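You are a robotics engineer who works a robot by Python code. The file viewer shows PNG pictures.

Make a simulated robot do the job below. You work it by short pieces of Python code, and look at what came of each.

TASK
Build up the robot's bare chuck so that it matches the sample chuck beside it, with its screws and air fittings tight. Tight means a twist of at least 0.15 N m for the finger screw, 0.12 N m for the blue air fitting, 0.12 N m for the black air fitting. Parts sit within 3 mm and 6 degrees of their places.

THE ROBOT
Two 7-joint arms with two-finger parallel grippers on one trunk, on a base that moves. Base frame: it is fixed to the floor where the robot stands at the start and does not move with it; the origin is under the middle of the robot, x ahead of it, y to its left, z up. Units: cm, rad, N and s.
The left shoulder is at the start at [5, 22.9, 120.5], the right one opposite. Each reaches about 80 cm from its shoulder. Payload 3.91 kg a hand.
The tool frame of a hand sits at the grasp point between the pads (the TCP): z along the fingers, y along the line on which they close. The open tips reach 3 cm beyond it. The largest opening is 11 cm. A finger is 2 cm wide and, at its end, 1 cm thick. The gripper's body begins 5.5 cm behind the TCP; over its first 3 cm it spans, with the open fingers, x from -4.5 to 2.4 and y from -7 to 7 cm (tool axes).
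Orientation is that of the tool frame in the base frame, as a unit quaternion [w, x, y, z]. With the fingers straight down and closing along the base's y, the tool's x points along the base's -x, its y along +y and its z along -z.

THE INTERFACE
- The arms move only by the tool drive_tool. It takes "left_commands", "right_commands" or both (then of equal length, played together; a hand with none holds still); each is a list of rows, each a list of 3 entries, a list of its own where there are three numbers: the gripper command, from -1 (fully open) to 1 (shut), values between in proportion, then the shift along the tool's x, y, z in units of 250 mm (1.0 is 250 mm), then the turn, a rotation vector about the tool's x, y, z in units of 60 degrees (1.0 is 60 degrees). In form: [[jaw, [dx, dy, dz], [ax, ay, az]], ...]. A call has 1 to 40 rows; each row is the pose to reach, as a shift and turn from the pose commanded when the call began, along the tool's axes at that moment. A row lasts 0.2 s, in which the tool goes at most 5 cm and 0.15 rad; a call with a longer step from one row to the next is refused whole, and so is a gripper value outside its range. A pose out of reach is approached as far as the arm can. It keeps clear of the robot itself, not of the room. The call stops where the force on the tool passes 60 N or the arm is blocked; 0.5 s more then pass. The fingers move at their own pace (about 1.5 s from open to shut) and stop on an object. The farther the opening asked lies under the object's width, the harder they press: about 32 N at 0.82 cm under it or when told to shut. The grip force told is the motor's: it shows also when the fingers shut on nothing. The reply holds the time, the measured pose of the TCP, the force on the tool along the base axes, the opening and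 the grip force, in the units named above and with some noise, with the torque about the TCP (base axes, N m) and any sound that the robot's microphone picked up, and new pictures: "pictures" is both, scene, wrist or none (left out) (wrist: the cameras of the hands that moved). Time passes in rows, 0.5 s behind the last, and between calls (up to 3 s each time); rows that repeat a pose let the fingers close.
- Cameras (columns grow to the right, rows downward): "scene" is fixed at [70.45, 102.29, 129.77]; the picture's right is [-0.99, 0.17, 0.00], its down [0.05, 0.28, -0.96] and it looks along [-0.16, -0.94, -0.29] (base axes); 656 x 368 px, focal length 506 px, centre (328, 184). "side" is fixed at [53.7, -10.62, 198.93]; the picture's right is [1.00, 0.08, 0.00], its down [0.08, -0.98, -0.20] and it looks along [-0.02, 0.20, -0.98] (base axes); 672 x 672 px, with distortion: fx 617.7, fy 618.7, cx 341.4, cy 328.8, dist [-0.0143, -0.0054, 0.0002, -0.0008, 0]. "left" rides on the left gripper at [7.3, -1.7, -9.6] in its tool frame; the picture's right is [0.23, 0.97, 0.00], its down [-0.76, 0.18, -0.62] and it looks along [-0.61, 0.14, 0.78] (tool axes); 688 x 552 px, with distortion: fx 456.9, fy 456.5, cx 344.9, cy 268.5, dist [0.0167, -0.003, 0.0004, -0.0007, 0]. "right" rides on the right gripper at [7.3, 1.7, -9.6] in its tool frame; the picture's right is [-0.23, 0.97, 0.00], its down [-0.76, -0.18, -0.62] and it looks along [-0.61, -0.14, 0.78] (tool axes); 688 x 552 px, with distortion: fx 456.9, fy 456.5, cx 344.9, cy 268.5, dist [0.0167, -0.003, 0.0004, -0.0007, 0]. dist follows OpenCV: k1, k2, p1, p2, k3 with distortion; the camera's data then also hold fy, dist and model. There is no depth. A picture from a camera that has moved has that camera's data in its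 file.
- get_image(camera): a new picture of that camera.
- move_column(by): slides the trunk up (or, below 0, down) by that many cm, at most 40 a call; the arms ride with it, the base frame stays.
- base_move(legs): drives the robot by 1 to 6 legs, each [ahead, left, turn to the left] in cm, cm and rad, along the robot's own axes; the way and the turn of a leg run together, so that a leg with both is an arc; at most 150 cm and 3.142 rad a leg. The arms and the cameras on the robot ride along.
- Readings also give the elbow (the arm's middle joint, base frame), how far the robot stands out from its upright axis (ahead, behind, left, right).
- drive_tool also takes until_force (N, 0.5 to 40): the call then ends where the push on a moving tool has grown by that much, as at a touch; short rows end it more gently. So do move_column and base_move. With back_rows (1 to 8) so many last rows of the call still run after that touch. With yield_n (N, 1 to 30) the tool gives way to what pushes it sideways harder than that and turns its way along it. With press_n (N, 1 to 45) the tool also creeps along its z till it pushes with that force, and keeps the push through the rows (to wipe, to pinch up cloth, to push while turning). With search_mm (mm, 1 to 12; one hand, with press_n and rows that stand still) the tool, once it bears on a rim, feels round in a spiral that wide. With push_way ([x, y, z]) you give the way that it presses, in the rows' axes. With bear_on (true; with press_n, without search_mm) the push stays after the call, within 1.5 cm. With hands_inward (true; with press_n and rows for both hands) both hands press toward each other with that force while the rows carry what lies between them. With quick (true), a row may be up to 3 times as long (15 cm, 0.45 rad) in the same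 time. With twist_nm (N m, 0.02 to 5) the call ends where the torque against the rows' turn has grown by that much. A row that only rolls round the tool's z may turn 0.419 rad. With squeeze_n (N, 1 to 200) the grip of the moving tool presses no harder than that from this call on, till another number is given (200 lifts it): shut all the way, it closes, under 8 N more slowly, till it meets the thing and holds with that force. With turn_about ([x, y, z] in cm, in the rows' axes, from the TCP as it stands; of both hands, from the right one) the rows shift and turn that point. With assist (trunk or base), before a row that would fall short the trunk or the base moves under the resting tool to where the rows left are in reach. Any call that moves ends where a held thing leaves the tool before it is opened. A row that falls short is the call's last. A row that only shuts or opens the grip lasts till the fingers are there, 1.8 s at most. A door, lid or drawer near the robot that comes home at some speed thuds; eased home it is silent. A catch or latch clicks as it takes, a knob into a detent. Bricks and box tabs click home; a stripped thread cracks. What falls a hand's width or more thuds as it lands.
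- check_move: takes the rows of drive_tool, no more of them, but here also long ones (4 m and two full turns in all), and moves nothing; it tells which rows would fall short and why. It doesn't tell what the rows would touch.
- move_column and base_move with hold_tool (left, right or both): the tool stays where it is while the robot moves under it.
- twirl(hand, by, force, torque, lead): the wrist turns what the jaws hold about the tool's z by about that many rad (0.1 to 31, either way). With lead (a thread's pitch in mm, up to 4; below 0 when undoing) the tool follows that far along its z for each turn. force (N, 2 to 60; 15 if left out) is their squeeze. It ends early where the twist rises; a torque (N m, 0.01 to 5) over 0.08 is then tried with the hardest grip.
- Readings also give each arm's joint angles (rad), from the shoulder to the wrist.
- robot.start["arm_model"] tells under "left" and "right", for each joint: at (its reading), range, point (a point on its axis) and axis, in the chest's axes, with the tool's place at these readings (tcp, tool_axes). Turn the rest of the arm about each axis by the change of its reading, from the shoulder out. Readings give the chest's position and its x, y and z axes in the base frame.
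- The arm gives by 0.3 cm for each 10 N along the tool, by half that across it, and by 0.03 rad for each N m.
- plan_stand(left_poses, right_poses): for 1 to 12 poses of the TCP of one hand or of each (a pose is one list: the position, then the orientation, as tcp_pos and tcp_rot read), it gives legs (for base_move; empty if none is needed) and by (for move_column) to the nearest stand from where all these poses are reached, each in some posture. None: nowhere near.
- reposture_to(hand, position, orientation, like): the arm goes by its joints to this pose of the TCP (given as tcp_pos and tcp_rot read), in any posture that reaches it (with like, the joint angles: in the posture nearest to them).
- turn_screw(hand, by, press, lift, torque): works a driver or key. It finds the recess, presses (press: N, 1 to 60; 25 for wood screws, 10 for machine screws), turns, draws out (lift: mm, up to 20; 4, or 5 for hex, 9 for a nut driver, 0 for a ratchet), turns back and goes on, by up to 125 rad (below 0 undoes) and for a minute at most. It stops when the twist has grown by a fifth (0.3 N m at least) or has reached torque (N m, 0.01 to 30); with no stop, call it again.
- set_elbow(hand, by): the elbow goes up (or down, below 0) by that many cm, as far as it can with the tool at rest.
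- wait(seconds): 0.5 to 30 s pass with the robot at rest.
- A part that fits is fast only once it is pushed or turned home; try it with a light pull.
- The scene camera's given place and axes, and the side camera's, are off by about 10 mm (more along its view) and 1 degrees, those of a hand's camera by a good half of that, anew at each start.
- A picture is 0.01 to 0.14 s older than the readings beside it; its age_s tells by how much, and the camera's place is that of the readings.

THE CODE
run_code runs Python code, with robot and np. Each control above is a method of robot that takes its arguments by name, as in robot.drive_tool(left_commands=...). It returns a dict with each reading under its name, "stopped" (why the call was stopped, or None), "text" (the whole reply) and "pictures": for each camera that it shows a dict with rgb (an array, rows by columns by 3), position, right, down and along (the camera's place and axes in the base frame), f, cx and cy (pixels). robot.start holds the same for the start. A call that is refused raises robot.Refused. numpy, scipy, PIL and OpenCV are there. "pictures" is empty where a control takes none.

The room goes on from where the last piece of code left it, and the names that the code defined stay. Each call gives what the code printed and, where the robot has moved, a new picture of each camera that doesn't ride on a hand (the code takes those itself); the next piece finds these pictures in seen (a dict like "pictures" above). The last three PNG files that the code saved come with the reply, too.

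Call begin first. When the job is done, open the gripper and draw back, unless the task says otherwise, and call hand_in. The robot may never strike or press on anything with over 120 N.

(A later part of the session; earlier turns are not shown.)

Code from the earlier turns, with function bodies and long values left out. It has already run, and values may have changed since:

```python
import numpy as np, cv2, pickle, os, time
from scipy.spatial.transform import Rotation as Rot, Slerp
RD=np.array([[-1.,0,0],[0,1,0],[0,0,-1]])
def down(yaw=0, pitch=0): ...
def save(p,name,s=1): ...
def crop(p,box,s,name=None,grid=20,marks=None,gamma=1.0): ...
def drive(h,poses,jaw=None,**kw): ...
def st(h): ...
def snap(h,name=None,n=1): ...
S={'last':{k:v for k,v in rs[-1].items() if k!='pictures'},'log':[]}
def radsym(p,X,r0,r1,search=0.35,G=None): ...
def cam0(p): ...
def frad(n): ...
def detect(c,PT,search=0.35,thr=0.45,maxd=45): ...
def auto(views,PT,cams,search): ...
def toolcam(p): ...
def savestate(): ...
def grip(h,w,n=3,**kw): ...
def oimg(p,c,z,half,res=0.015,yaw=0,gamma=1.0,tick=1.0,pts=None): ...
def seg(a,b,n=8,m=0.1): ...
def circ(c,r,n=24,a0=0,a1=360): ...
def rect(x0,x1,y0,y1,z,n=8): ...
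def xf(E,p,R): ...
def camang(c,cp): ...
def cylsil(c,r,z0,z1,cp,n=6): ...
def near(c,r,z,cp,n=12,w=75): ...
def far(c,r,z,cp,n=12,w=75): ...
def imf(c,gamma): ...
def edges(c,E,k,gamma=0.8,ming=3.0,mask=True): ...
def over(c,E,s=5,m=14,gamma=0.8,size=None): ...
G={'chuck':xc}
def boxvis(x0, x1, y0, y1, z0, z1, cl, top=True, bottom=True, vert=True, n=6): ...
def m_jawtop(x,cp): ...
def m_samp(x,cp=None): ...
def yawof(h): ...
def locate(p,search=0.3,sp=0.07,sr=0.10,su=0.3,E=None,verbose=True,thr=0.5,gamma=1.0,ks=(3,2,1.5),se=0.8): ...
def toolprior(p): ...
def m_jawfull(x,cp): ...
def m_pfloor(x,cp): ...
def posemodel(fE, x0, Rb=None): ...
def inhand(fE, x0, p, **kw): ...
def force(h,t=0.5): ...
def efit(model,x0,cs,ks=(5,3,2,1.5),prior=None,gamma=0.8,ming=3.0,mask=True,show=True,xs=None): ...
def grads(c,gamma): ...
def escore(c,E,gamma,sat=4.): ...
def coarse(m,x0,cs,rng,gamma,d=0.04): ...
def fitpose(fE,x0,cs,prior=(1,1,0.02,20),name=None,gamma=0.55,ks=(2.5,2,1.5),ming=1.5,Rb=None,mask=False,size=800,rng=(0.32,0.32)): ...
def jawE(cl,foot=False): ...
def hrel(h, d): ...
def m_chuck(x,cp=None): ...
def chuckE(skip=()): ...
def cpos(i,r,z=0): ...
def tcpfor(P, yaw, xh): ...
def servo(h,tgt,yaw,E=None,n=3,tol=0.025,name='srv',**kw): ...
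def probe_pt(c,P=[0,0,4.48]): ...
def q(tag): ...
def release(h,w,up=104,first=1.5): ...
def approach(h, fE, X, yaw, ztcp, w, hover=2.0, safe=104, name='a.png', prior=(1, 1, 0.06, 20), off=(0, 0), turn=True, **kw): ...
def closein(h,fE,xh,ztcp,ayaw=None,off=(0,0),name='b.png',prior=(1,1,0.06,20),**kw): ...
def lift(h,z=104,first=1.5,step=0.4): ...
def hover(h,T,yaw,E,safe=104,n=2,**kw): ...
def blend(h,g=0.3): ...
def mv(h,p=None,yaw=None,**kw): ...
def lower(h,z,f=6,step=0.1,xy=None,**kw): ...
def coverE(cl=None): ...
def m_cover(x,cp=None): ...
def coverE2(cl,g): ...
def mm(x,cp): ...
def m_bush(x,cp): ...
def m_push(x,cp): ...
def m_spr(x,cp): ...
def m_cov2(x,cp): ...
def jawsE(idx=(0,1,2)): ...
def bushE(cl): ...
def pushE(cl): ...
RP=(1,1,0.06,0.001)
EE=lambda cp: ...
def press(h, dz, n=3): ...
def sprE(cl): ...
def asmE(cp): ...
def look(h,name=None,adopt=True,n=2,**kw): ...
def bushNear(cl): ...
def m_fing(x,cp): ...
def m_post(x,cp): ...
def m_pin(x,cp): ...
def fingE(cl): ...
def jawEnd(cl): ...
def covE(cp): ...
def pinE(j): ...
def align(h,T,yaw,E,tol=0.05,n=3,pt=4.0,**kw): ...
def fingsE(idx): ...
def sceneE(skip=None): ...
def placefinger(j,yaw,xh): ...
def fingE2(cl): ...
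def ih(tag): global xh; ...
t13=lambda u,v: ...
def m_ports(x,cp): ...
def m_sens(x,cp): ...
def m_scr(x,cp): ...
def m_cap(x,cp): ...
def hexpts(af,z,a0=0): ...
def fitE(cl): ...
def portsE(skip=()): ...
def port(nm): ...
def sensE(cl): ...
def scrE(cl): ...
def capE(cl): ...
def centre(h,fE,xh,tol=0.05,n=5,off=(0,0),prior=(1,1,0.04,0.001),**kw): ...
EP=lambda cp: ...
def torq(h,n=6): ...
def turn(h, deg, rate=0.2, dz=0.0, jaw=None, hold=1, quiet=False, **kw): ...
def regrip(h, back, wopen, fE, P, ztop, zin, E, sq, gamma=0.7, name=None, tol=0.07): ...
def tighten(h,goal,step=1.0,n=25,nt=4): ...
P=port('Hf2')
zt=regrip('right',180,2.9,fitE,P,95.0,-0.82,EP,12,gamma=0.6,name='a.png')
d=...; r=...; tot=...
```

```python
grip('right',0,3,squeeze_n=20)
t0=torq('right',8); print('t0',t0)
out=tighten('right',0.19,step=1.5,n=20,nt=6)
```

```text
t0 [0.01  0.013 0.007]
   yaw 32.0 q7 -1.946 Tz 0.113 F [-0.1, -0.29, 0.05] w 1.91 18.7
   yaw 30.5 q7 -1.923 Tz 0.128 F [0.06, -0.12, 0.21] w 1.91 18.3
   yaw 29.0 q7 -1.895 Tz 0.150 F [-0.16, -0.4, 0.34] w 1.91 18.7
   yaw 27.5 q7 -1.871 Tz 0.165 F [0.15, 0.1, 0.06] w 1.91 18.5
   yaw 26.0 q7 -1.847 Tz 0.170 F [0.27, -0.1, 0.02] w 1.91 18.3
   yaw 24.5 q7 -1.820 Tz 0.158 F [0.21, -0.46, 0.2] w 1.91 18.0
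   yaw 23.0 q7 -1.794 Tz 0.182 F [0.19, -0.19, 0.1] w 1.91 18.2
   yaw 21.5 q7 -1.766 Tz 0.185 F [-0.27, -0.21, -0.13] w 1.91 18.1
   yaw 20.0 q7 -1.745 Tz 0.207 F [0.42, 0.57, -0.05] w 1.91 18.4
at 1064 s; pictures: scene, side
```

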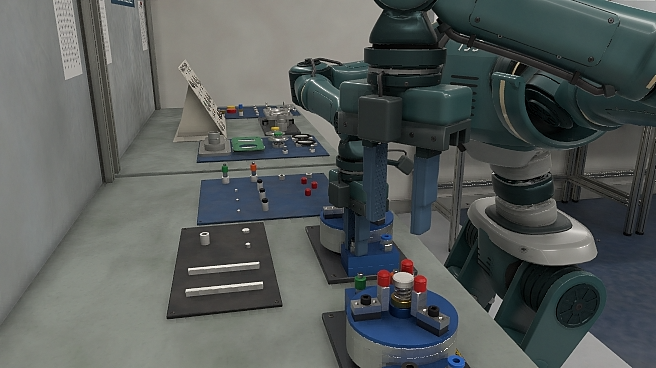

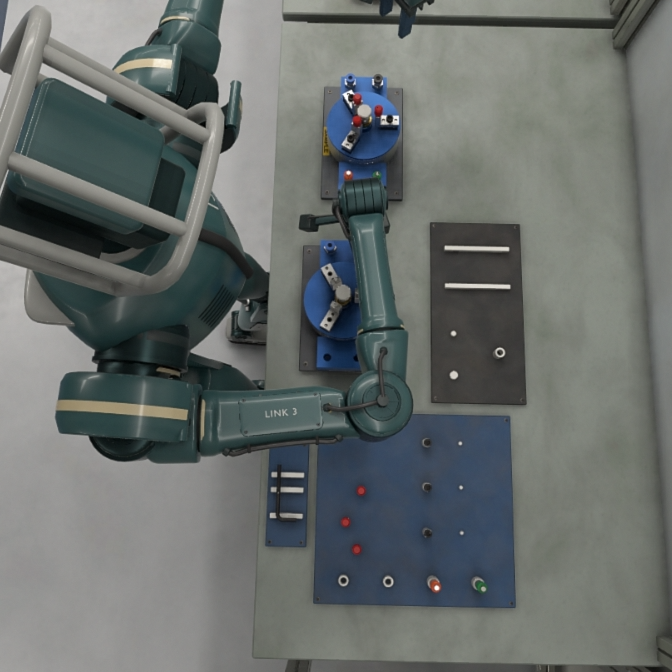

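```python
print(torq('right',10))
turn('right',-0.6,rate=0.02)
grip('right',3.0,3)
c=look('right','srv',E=EP,gamma=0.7,ks=(2,1.5),adopt=False)
x=fitpose(fitE,[P[0],P[1],94.9,0],[c],prior=(0.01,0.01,0.3,0.001),gamma=0.6,rng=None,ks=(3,2,1.5),name='a.png',size=500)
release('right',3.0,up=107,first=3)
grip('right',3.0,1,squeeze_n=200)
c=look('right','bf1',E=EP,gamma=0.7,ks=(2,1.5),adopt=False); save(c,'b.png')
savestate()
```

```text
[-0.017 -0.002  0.211]
   turn -0.6 -> yaw 20.6 [54.8  25.39 95.81] F [-0.9, -0.1, 0.0] T [-0.01, 0.02, 0.07] w 1.91 18.5 
   loc ['Sfr'] [0.0] edges 11 med 0.08 tool [54.748 25.357 95.76 ] -cmd [ 0.005  0.007 -0.045] dR [-0.13  0.05  0.04]
   fit [54.742, 25.352, 94.938, 0.0] n 52 med 0.25 in 0.9
   loc ['Pfl', 'Sfr'] [0.8, 0.0] edges 25 med 0.16 tool [ 54.755  25.418 106.928] -cmd [ 0.016  0.041 -0.018] dR [-0.04 -0.01 -0.  ]
at 1076 s; pictures: scene, side, a.png, b.png
```

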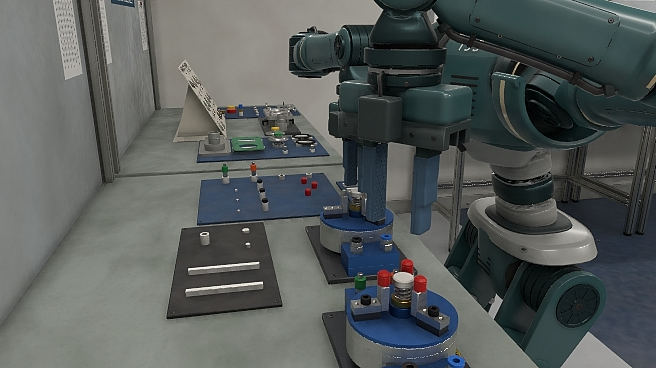

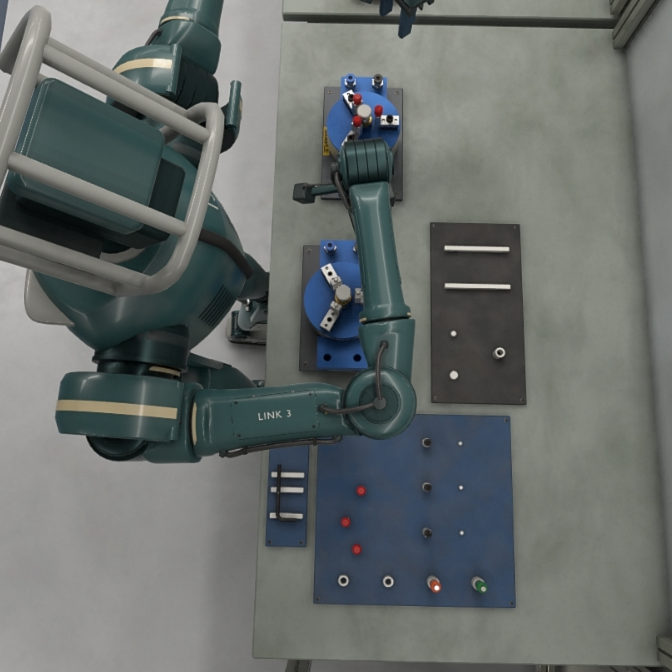

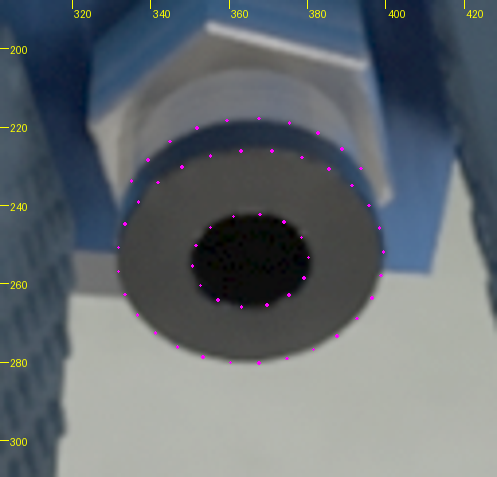

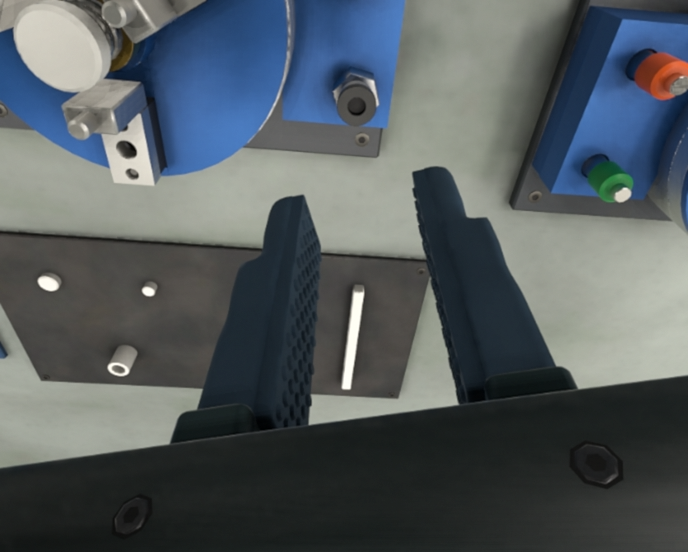

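```python
print(G['XS'] if 'XS' in G else None)
X=[68.826,-7.868,91.19,0]; yaw=-35.2
mv('right',[60,0,108],yaw,w=2.6,step=3,hold=0)
xh=approach('right',scrE,X,yaw,93.58,2.6,prior=RP,gamma=0.6,safe=104,hover=1.5,size=500)
xh=closein('right',scrE,xh,93.58,prior=RP,gamma=0.6,size=500)
xh=centre('right',scrE,xh,gamma=0.6,name='b.png',size=500)
c=look('right','srv',adopt=False); crop(c,(250,100,490,330),3,'c.png',gamma=0.6)
```

```text
{'orange': array([ 70.904, -30.808,  93.791,   0.786,  -0.715,  -2.165,   0.598,   0.391]), 'green': array([ 78.385, -30.42 ,  93.775,   0.77 ,  -0.652,  -2.118,   0.587,   0.403]), 's0': array([68.826, -7.868, 91.178,  0.643,  0.719,  0.729, 88.552]), 's1': array([ 69.189, -15.372,  91.149,   0.639,   0.716,   0.721,  88.508]), 's2': array([ 69.513, -22.87 ,  91.237,   0.64 ,   0.722,   0.715,  88.601]), 'c0': array([ 57.914, -16.749,  90.208,   0.747,   0.501,   0.309,  88.67 ]), 'c1': array([ 55.614, -22.094,  90.169,   0.735,   0.501,   0.3  ,  88.631]), 'c2': array([ 57.8  , -26.384,  90.192,   0.735,   0.508,   0.298,  88.621])}
   fit [-0.149, -0.127, -3.88, 35.2] n 37 med 0.11 in 0.92
   fit [0.016, 0.017, -2.319, 35.2] n 38 med 0.16 in 0.89
right cmd [68.68 -7.87 93.58] meas [68.6  -7.74 93.57] dR [ 0.36  0.01 -0.09] F [-0.21, 0.34, 0.33] T [0.02, -0.01, -0.01] w 2.6 g 0.1 q [1.35, 0.84, -1.55, 1.77, -1.74, 1.46, -1.59] cz 120.94
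   loc ['Cnr'] [0.0]  tool [68.747 -7.852 93.628] -cmd [0.067 0.019 0.048] dR [ 0.19 -0.03 -0.04]
at 1087 s; pictures: scene, side, a.png, b.png, c.png
```

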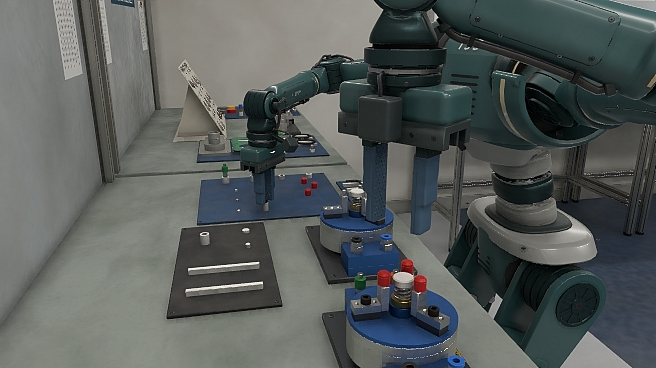

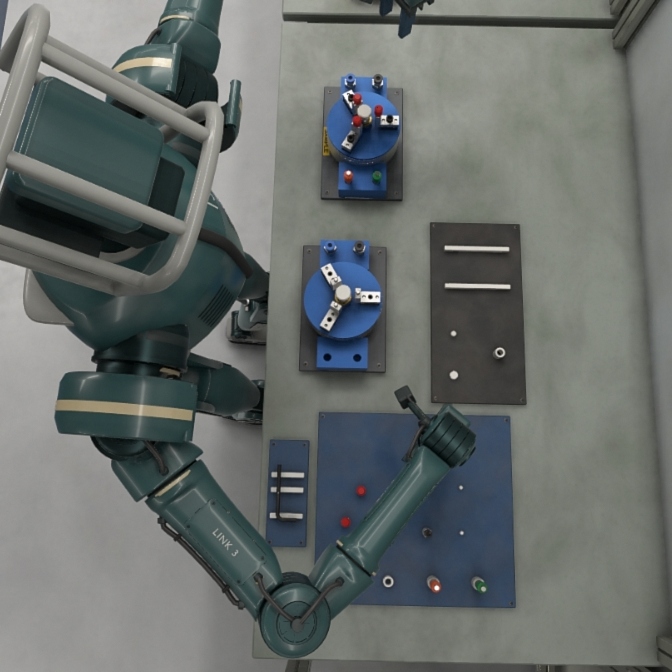

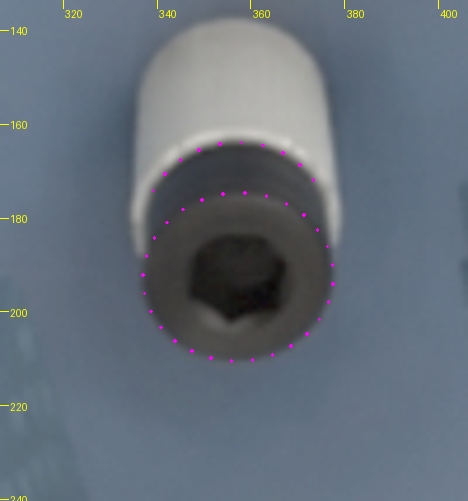

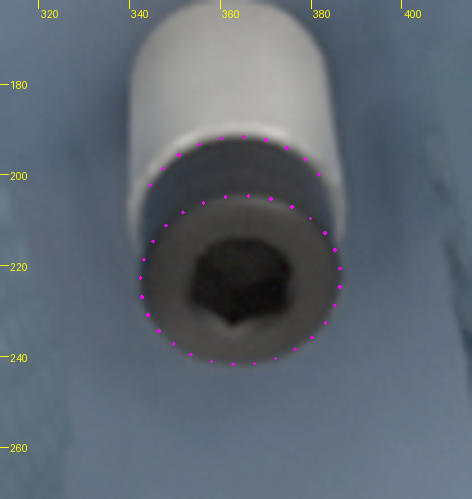

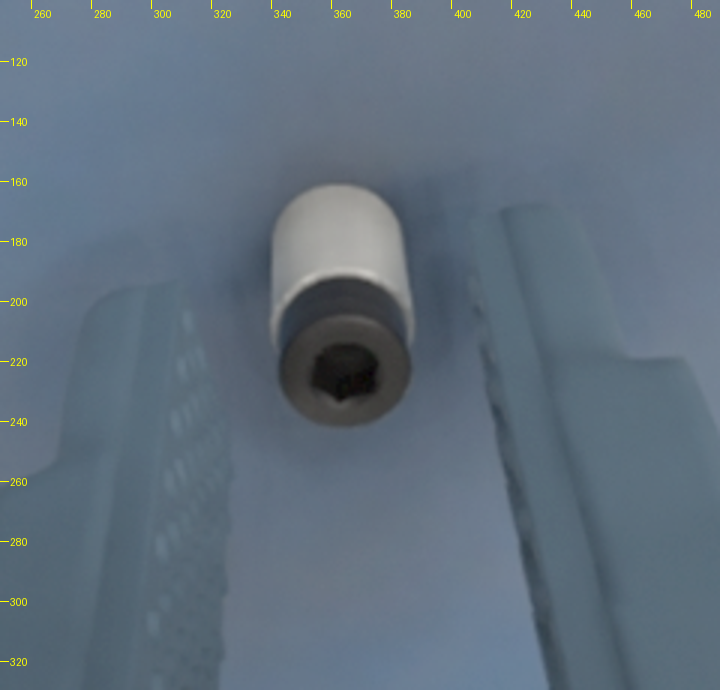

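```python
grip('right',0,3,squeeze_n=200); force('right'); st('right')
xh=inhand(scrE,[0,0,-2.35,0],snap('right','h',3),prior=RP,rng=(0.12,0.12),gamma=0.6)
r=lift('right',98,first=2.2,step=0.25); force('right'); st('right')
p=snap('right','h',3); xh=inhand(scrE,[0,0,-2.35,0],p,prior=RP,rng=(0.12,0.12),gamma=0.6,name='a.png',size=500)
crop(p,(280,120,450,290),5,'b.png',gamma=0.6)
```

```text
right cmd [68.68 -7.87 93.58] meas [68.6  -7.74 93.57] dR [ 0.36  0.01 -0.09] F [0.37, -0.06, 0.19] T [-0.01, -0.02, 0.02] w 1.22 g 31.9 q [1.35, 0.84, -1.55, 1.77, -1.74, 1.46, -1.59] cz 120.94
   fit [0.032, 0.011, -2.346, 0.0] n 37 med 0.2 in 0.76
right cmd [68.68 -7.87 98.  ] meas [68.64 -7.86 98.03] dR [ 0.36  0.01 -0.09] F [0.14, 0.31, -0.25] T [-0.01, 0.0, 0.02] w 1.22 g 32.3 q [1.42, 0.86, -1.5, 1.8, -1.67, 1.55, -1.58] cz 120.94
   fit [0.031, 0.012, -2.344, 0.0] n 36 med 0.23 in 0.75
at 1092 s; pictures: scene, side, a.png, b.png
```

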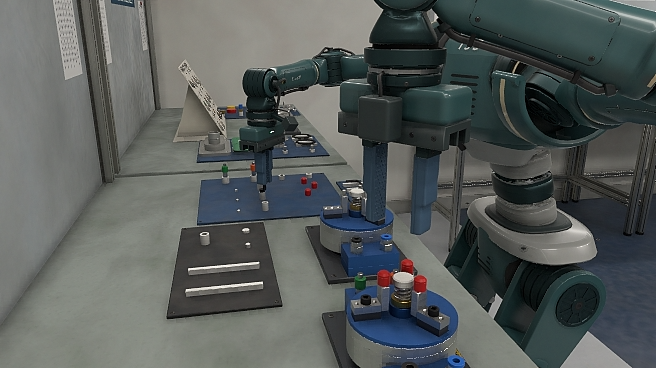

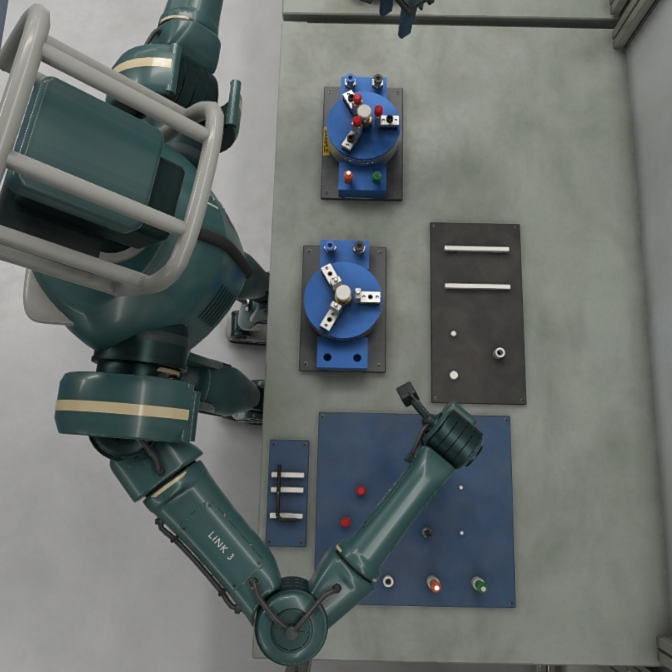

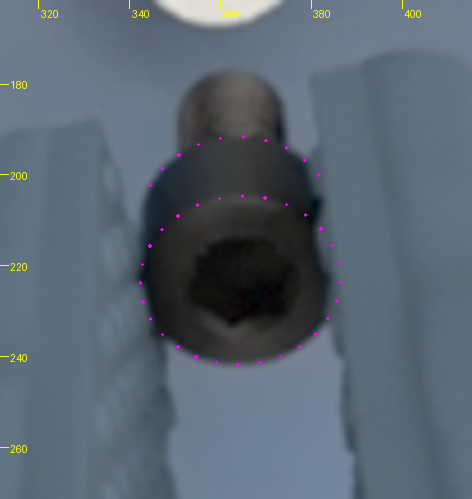

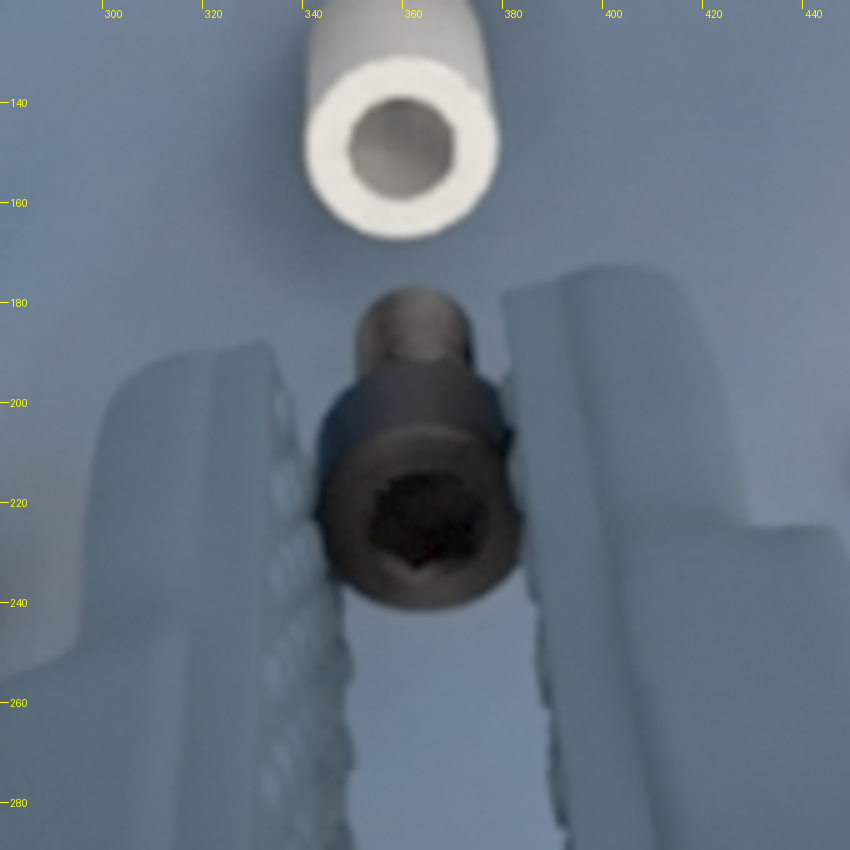

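```python
tc=toolcam(p)
def m_sh(x,cp):
    cl=RD.T@cp
    E=np.vstack([near((xh[0],xh[1]),x[0],xh[2]-x[1],cl,14,70),cylsil((xh[0],xh[1]),x[0],xh[2]-x[1]+0.1,xh[2]-x[1]+0.5,cl,4)])
    return xf(E,(0,0,0),RD)
xs=efit(m_sh,[0.39,2.2],[tc],ks=(5,3,2,1.5),prior=(0.1,0.5),gamma=0.6,ming=1.5,mask=False)
over(tc,m_sh(xs,tc['position']),size=500,m=30,gamma=0.6).save('b.png')
F1=G['fingA'][1]; EF=sceneE()
mv('right',[*S['right']['p'][:2],107],step=2,hold=0)
T=tcpfor([F1[0],F1[1],0],yaw,[xh[0],xh[1],0]); T[2]=107
mv('right',T,yaw,step=2,astep=0.1); force('right')
p=snap('right','h',3); xh=inhand(scrE,[0,0,-2.35,0],p,prior=RP,rng=(0.12,0.12),gamma=0.6)
c=look('right','srv',E=EF,gamma=0.7,ks=(2,1.5)); save(c,'a.png')
```

```text
fit [0.383, 2.15] n 22 med 0.14 in 1.0
   fit [0.032, 0.008, -2.356, -0.0] n 36 med 0.23 in 0.72
   loc ['Cnr', 'Hs1', 'Kfl', 'Knl', 'Pfl', 'Pnr', 'Tnl'] [0.1, 0.7, 0.2, 0.2, 1.0, 1.0, 0.5] edges 131 med 0.32 tool [ 50.16   19.226 107.009] -cmd [ 0.074 -0.053  0.003] dR [ 0.05  0.01 -0.1 ]
at 1099 s; pictures: scene, side, b.png, a.png
```

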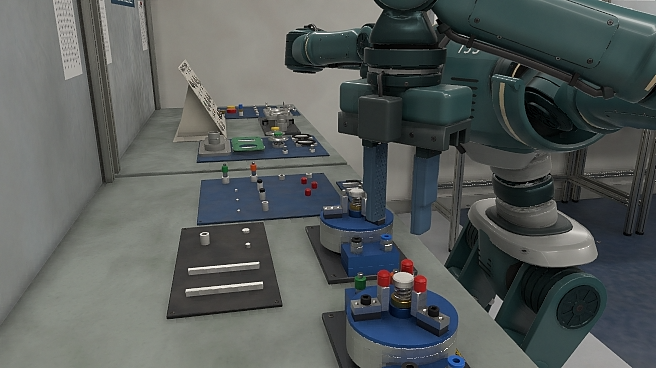

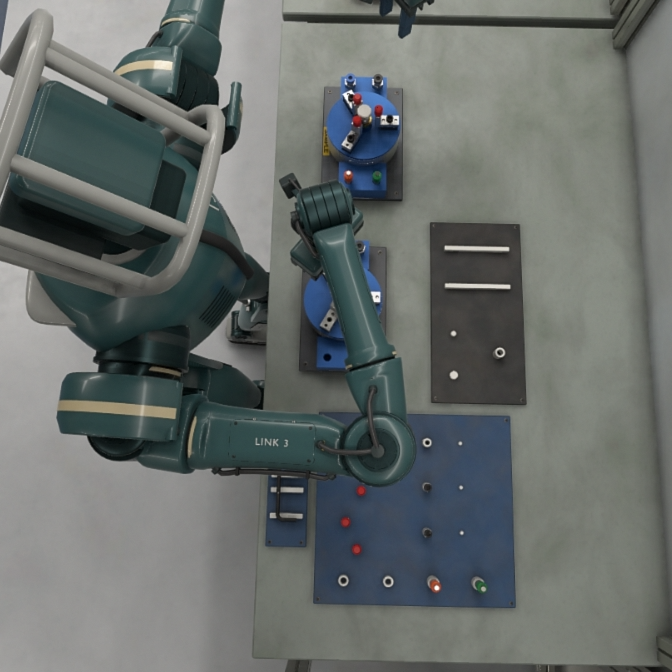

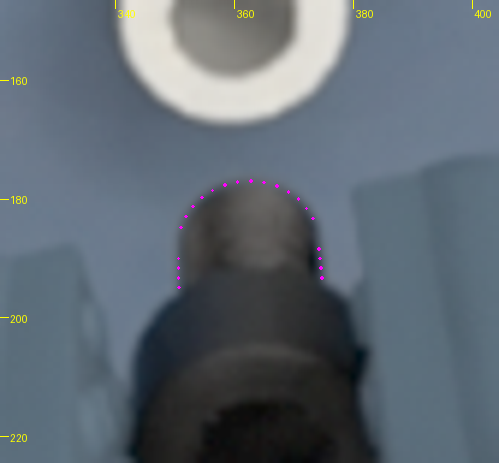

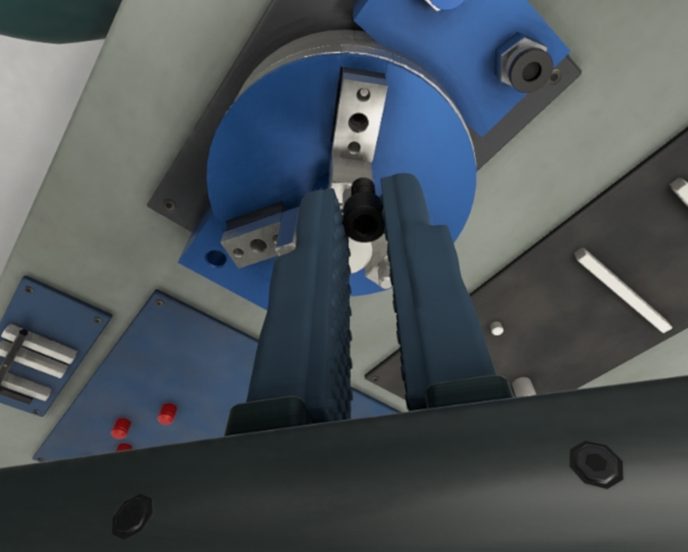

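```python
yaw=-57.2
T=tcpfor([F1[0],F1[1],0],yaw,[xh[0],xh[1],0]); T[2]=103.6
mv('right',T,yaw,step=1); force('right')
c,e=align('right',T,yaw,EF,tol=0.1,pt=4.5)
T[2]=F1[2]+0.35-xh[2]+2.15
mv('right',T,yaw,step=0.3,until_force=3); force('right')
c,e=align('right',T,yaw,EF,tol=0.04,pt=4.5,n=4)
x=fitpose(fingE,F1,[c],prior=(0.3,0.3,0.01,3),gamma=0.7,rng=None,mask=True,name='a.png',size=600)
crop(c,(290,100,450,280),5,'b.png',gamma=0.7)
```

```text
align [ 0.023 -0.009 -0.074] [ 0.17 -0.06  0.08] 3
   align [ 0.01  -0.107  0.073] [ 0.13 -0.11  0.09] 3
   align [ 0.05   0.009 -0.04 ] [-0.24  0.02  0.13] 2
   align [ 0.049  0.021 -0.053] [-0.17  0.02  0.19] 2
   align [ 0.027  0.004 -0.018] [-0.01 -0.01 -0.09] 2
   fit [50.088, 19.298, 97.056, 123.088] n 49 med 0.17 in 0.78
at 1109 s; pictures: scene, side, a.png, b.png
```

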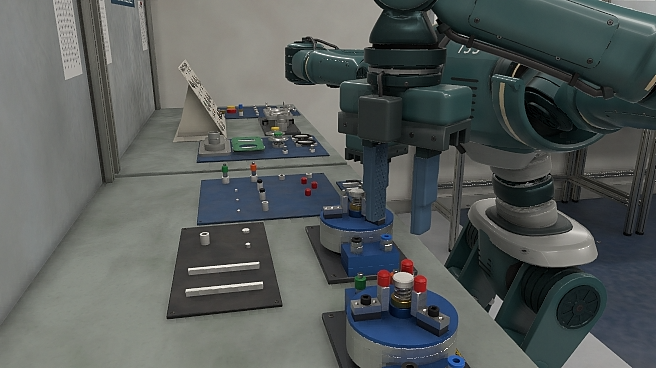

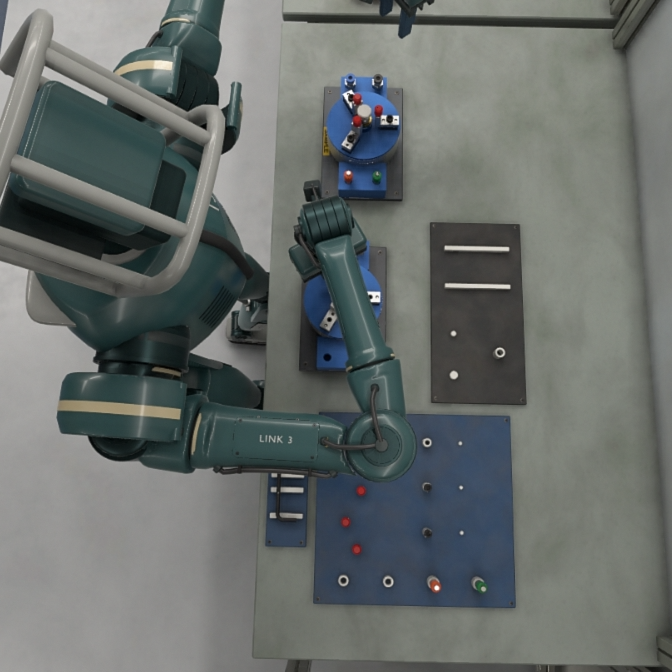

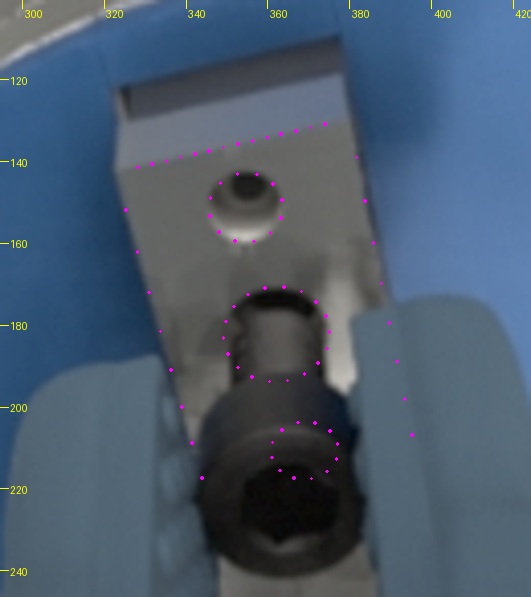

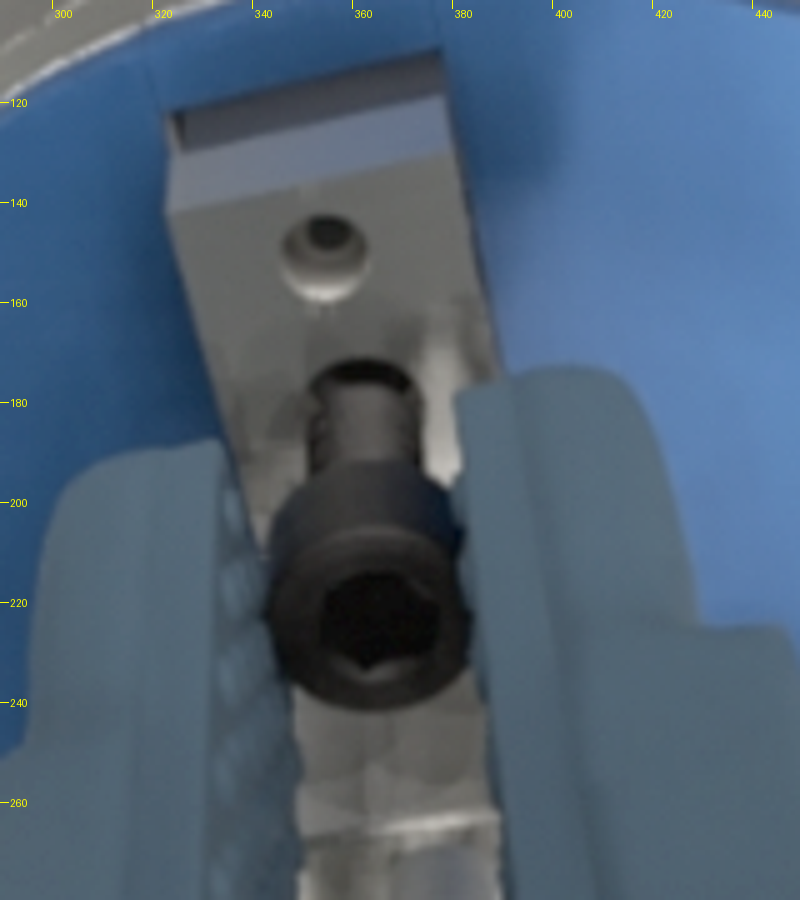

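```python
r=lower('right',100.35,f=3,step=0.06,xy=T[:2])
c=look('right','srv',E=EF,gamma=0.7,ks=(2,1.5),adopt=False)
x=inhand(scrE,[0,0,-2.35,0],c,prior=RP,rng=(0.12,0.12),gamma=0.6)
print('top z',c['tool'][0][2]+x[2])
crop(c,(290,100,450,280),4,'b.png',gamma=0.7)
```

```text
STOP: stopped in row 23 (right hand): the force on the tool changed by as much as was asked; the commanded pose now lies on the row's line, as far along as the tool got
   lower: meas [ 50.11  19.32 100.64] F [-0.8, 0.7, 0.0] [ 0.09 -0.1   0.33] T [-0.02, 0.0, 0.05] w 1.22
   loc ['Knl', 'Pfl', 'Pnr'] [0.5, 2.3, 0.2] edges 69 med 0.23 tool [ 50.04   19.367 100.724] -cmd [-0.039  0.039  0.084] dR [-0.03 -0.07  0.  ]
   fit [0.009, 0.005, -2.346, -0.0] n 36 med 0.23 in 0.75
top z 98.37825736404793
at 1115 s; pictures: scene, side, b.png
```

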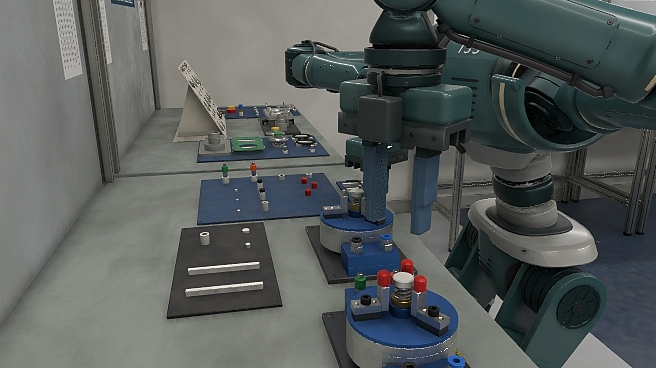

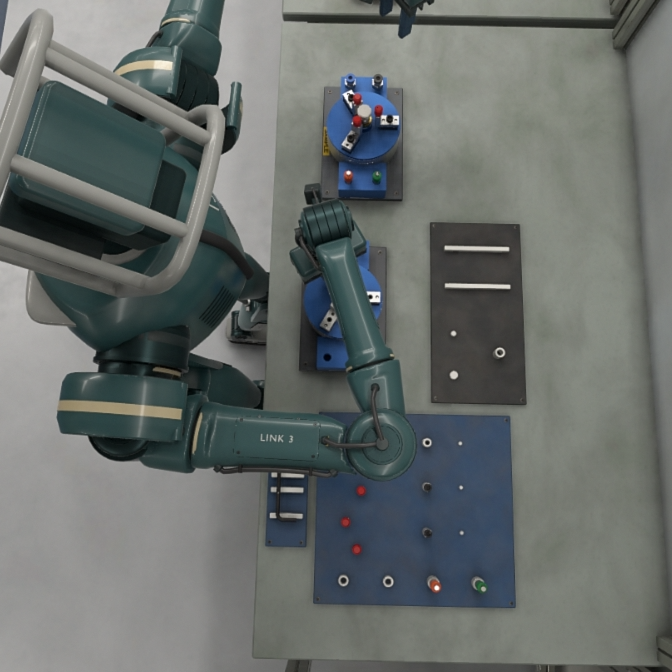

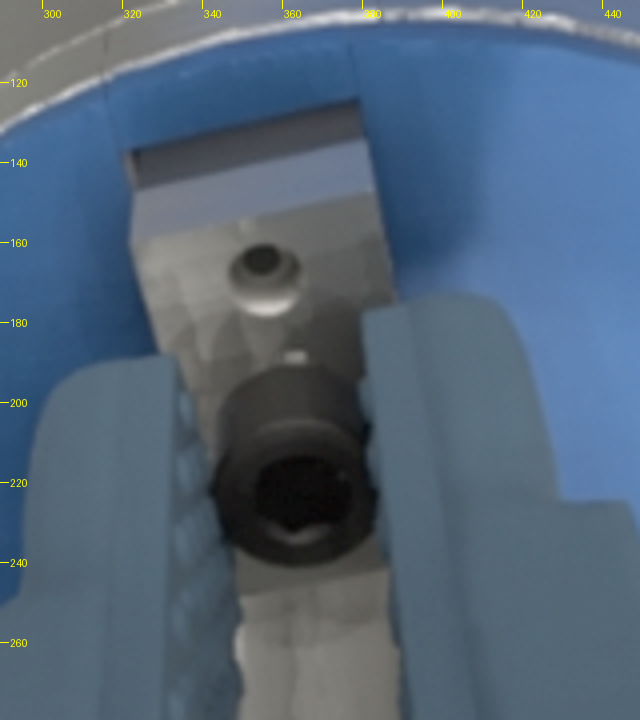

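```python
src='''
def sregrip(h,F,y,ztop,sq=15,wopen=2.0,name=None,tol=0.07,zin=-2.35):
    grip(h,wopen,1); zmin=F[2]+3.13
    T=np.array([F[0],F[1],max(ztop-zin,zmin)]); mv(h,T,y,astep=0.145,step=1,chk=False,hold=1,until_force=None) if False else mv(h,T,y,astep=0.145,step=1,chk=False,hold=1)
    Fo=force(h)
    c=look(h,'srv',E=EF,gamma=0.7,ks=(2,1.5),verbose=False,adopt=False)
    m=posemodel(scrE,[F[0],F[1],ztop,0]); x=efit(m,[F[0],F[1],ztop,0],[c],prior=(0.01,0.01,0.3,0.001),gamma=0.6,ks=(3,2,1.5),ming=1.5,mask=False,show=False)
    if name: over(c,m(x,c['position']),size=500,m=45,gamma=0.6).save(name)
    e=np.array(F[:2])-c['tool'][0][:2]; d=c['tool'][0]-S[h]['p']
    S[h]['p']=S[h]['p']+0.5*d; dR=Rot.from_matrix(c['tool'][1]@S[h]['R'].T).as_rotvec(); S[h]['R']=Rot.from_rotvec(0.4*dR).as_matrix()@S[h]['R']
    print('   regrip: top %.3f tool'%x[2],c['tool'][0].round(2),'err',e.round(2),'Fopen',Fo,end=' ')
    T[2]=max(0.5*(x[2]+ztop)-zin,zmin)
    if np.hypot(*e)>tol or abs(c['tool'][0][2]-T[2])>0.1:
        R=down(y); drive(h,[(T+[0,0,0.16],R),(T+[0,0,0.08],R),(T,R),(T,R)])
    grip(h,0,2,squeeze_n=sq); print('w',S['last'][h+'_grip_width'])
    return x[2],c
'''
open('lib7.py','w').write(src); exec(src)
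S['right']['p']=0.5*(S['right']['p']+c['tool'][0])
y0=-57.2
r,d=turn('right',-18,rate=0.08,press_n=4,twist_nm=0.12)
r,d=turn('right',38,rate=0.08,press_n=4,twist_nm=0.12); tot=d
print(force('right'))
c=look('right','srv',E=EF,gamma=0.7,ks=(2,1.5),adopt=False); crop(c,(270,100,470,320),4,'b.png',gamma=0.7)
zt=c['tool'][0][2]-2.35
zt,c=sregrip('right',F1,y0+20,zt,sq=25,name='a.png')
r,d=turn('right',40,rate=0.08,press_n=4,twist_nm=0.12); tot+=d
```

```text
turn -5.8 -> yaw -51.4 [ 50.13  19.35 100.63] F [0.0, -0.4, -0.3] T [0.02, -0.01, 0.0] w 1.23 32.6 stopped in row 3 (right hand): the torque grew by the amount asked; the commanded pose is now the measured one
   turn 38.0 -> yaw -89.4 [ 50.14  19.36 100.61] F [0.5, -0.5, 2.6] T [-0.02, -0.01, 0.04] w 1.23 32.2 
[ 0.49 -0.29  3.02]
   loc []  edges 126 med 0.29 tool [ 50.082  19.371 100.686] -cmd [0.022 0.023 0.076] dR [ 0.1  -0.21 -0.04]
   regrip: top 98.247 tool [ 50.08  19.3  100.6 ] err [0.03 0.01] Fopen [ 0.11 -0.44  0.13] w 1.2
   turn 40.0 -> yaw -77.2 [ 49.91  19.29 100.52] F [-0.5, 0.4, 2.3] T [-0.01, 0.01, 0.0] w 1.2 23.6
at 1125 s; pictures: scene, side, b.png, a.png
```

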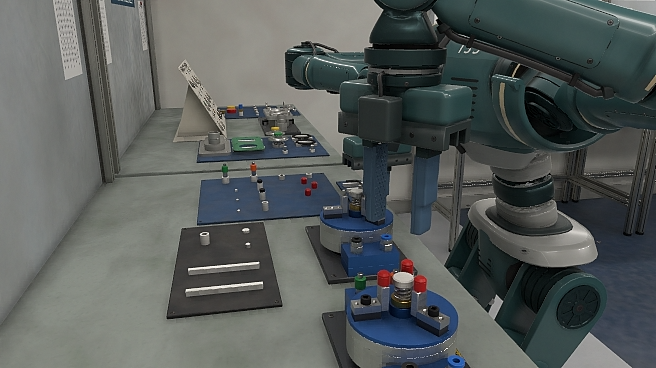

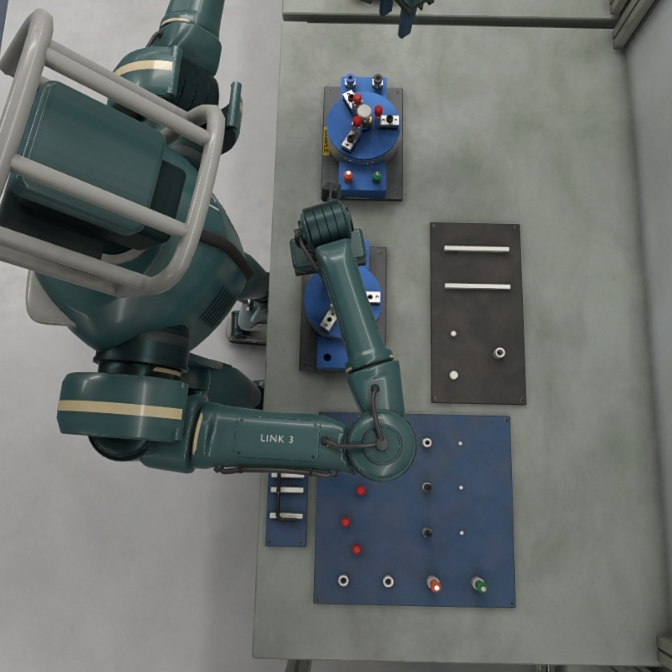

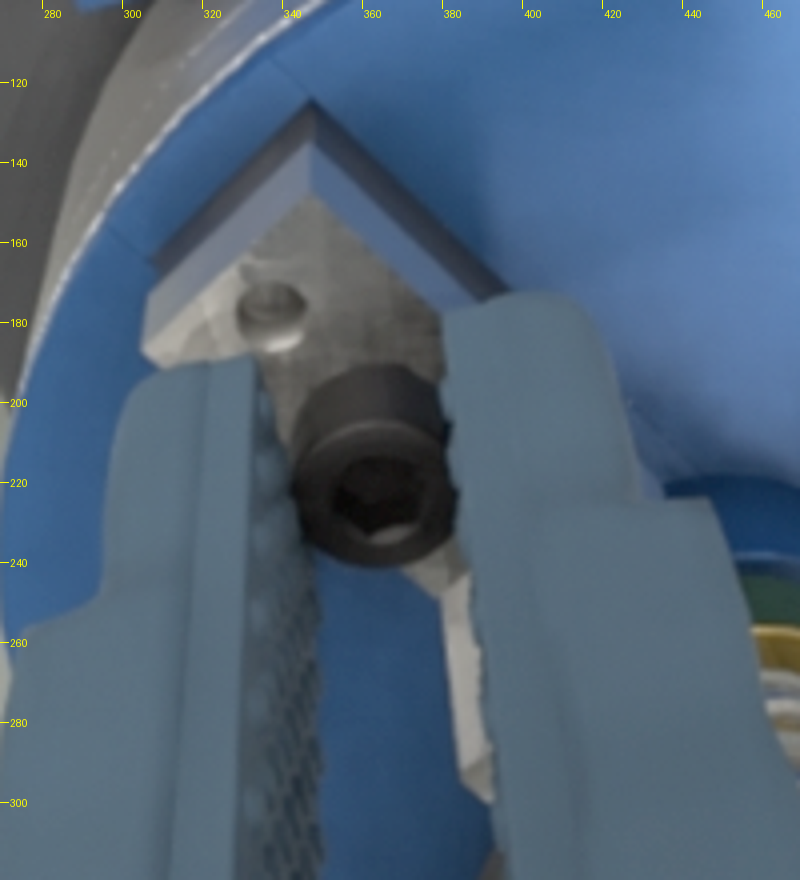

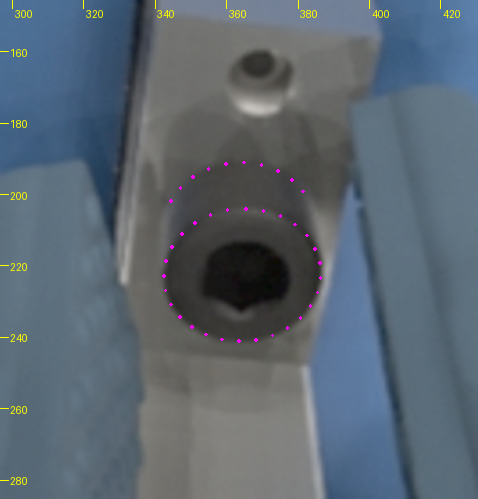

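```python
def strokes(F,y0,zt,n,half=23,sq=15,tw=0.09,rate=0.1,**kw):
    global tot,c
    for k in range(n):
        z,c=sregrip('right',F,y0+half,zt,sq=sq,name='a.png'); zt=0.5*(zt+z)
        r,d=turn('right',yawof('right')-(y0-half),rate=rate,dz=0.017,twist_nm=tw,**kw); tot+=d; zt-=0.14*d/360
        if r['stopped']: break
    print('total',tot,'zt',zt); return zt,r
zt,r=strokes(F1,y0,98.27,8)
```

```text
regrip: top 98.216 tool [ 50.15  19.3  100.49] err [-0.05  0.01] Fopen [ 0.28  0.11 -0.11] w 1.16
   turn 46.0 -> yaw -80.2 [ 50.07  19.32 100.64] F [-0.4, -0.1, 0.1] T [0.02, 0.02, 0.03] w 1.16 12.6 
   regrip: top 98.207 tool [ 50.19  19.32 100.51] err [-0.09 -0.01] Fopen [-0.18 -0.1  -0.34] w 1.24
   turn 46.0 -> yaw -80.2 [ 50.    19.21 100.63] F [2.3, 0.3, 0.7] T [-0.01, 0.01, 0.0] w 1.22 15.6 
   regrip: top 98.191 tool [ 50.09  19.42 100.47] err [ 0.01 -0.12] Fopen [0.04 0.19 0.38] w 1.25
   turn 46.0 -> yaw -80.2 [ 50.02  19.26 100.41] F [1.5, 0.9, -0.1] T [0.05, -0.09, 0.01] w 1.25 14.1 
   regrip: top 98.183 tool [ 50.03  19.32 100.48] err [ 0.07 -0.02] Fopen [-0.01 -0.02  0.57] w 1.24
   turn 46.0 -> yaw -80.2 [ 49.94  19.31 100.45] F [0.1, 2.3, -0.1] T [0.06, -0.02, 0.0] w 1.19 15.5 
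   regrip: top 98.164 tool [ 50.06  19.32 100.45] err [ 0.05 -0.01] Fopen [-0.35  0.35 -0.05] w 1.2
   turn 46.0 -> yaw -80.2 [ 49.99  19.2  100.54] F [0.3, 2.3, 0.0] T [0.12, -0.05, 0.05] w 1.2 13.0 
   regrip: top 98.136 tool [ 50.03  19.22 100.51] err [0.07 0.08] Fopen [ 0.17 -0.02  0.43] w 1.19
   turn 46.0 -> yaw -80.2 [ 50.05  19.29 100.55] F [0.1, 0.2, -1.4] T [0.01, -0.02, 0.0] w 1.18 15.4 
   regrip: top 98.126 tool [ 50.1   19.2  100.46] err [0.  0.1] Fopen [-0.17  0.2   0.32] w 1.26
   turn 46.0 -> yaw -80.2 [ 49.96  19.27 100.55] F [-0.2, -1.3, -1.0] T [0.0, 0.01, 0.01] w 1.25 15.3 
   regrip: top 98.098 tool [ 50.2   19.32 100.44] err [-0.09 -0.02] Fopen [ 0.14 -0.03  0.2 ] w 1.25
   turn 46.0 -> yaw -80.2 [ 50.03  19.38 100.51] F [0.7, -0.6, -0.5] T [0.03, -0.01, 0.02] w 1.24 15.6 
total 445.9938069358916 zt 98.08397060403277
at 1187 s; pictures: scene, side, a.png
```

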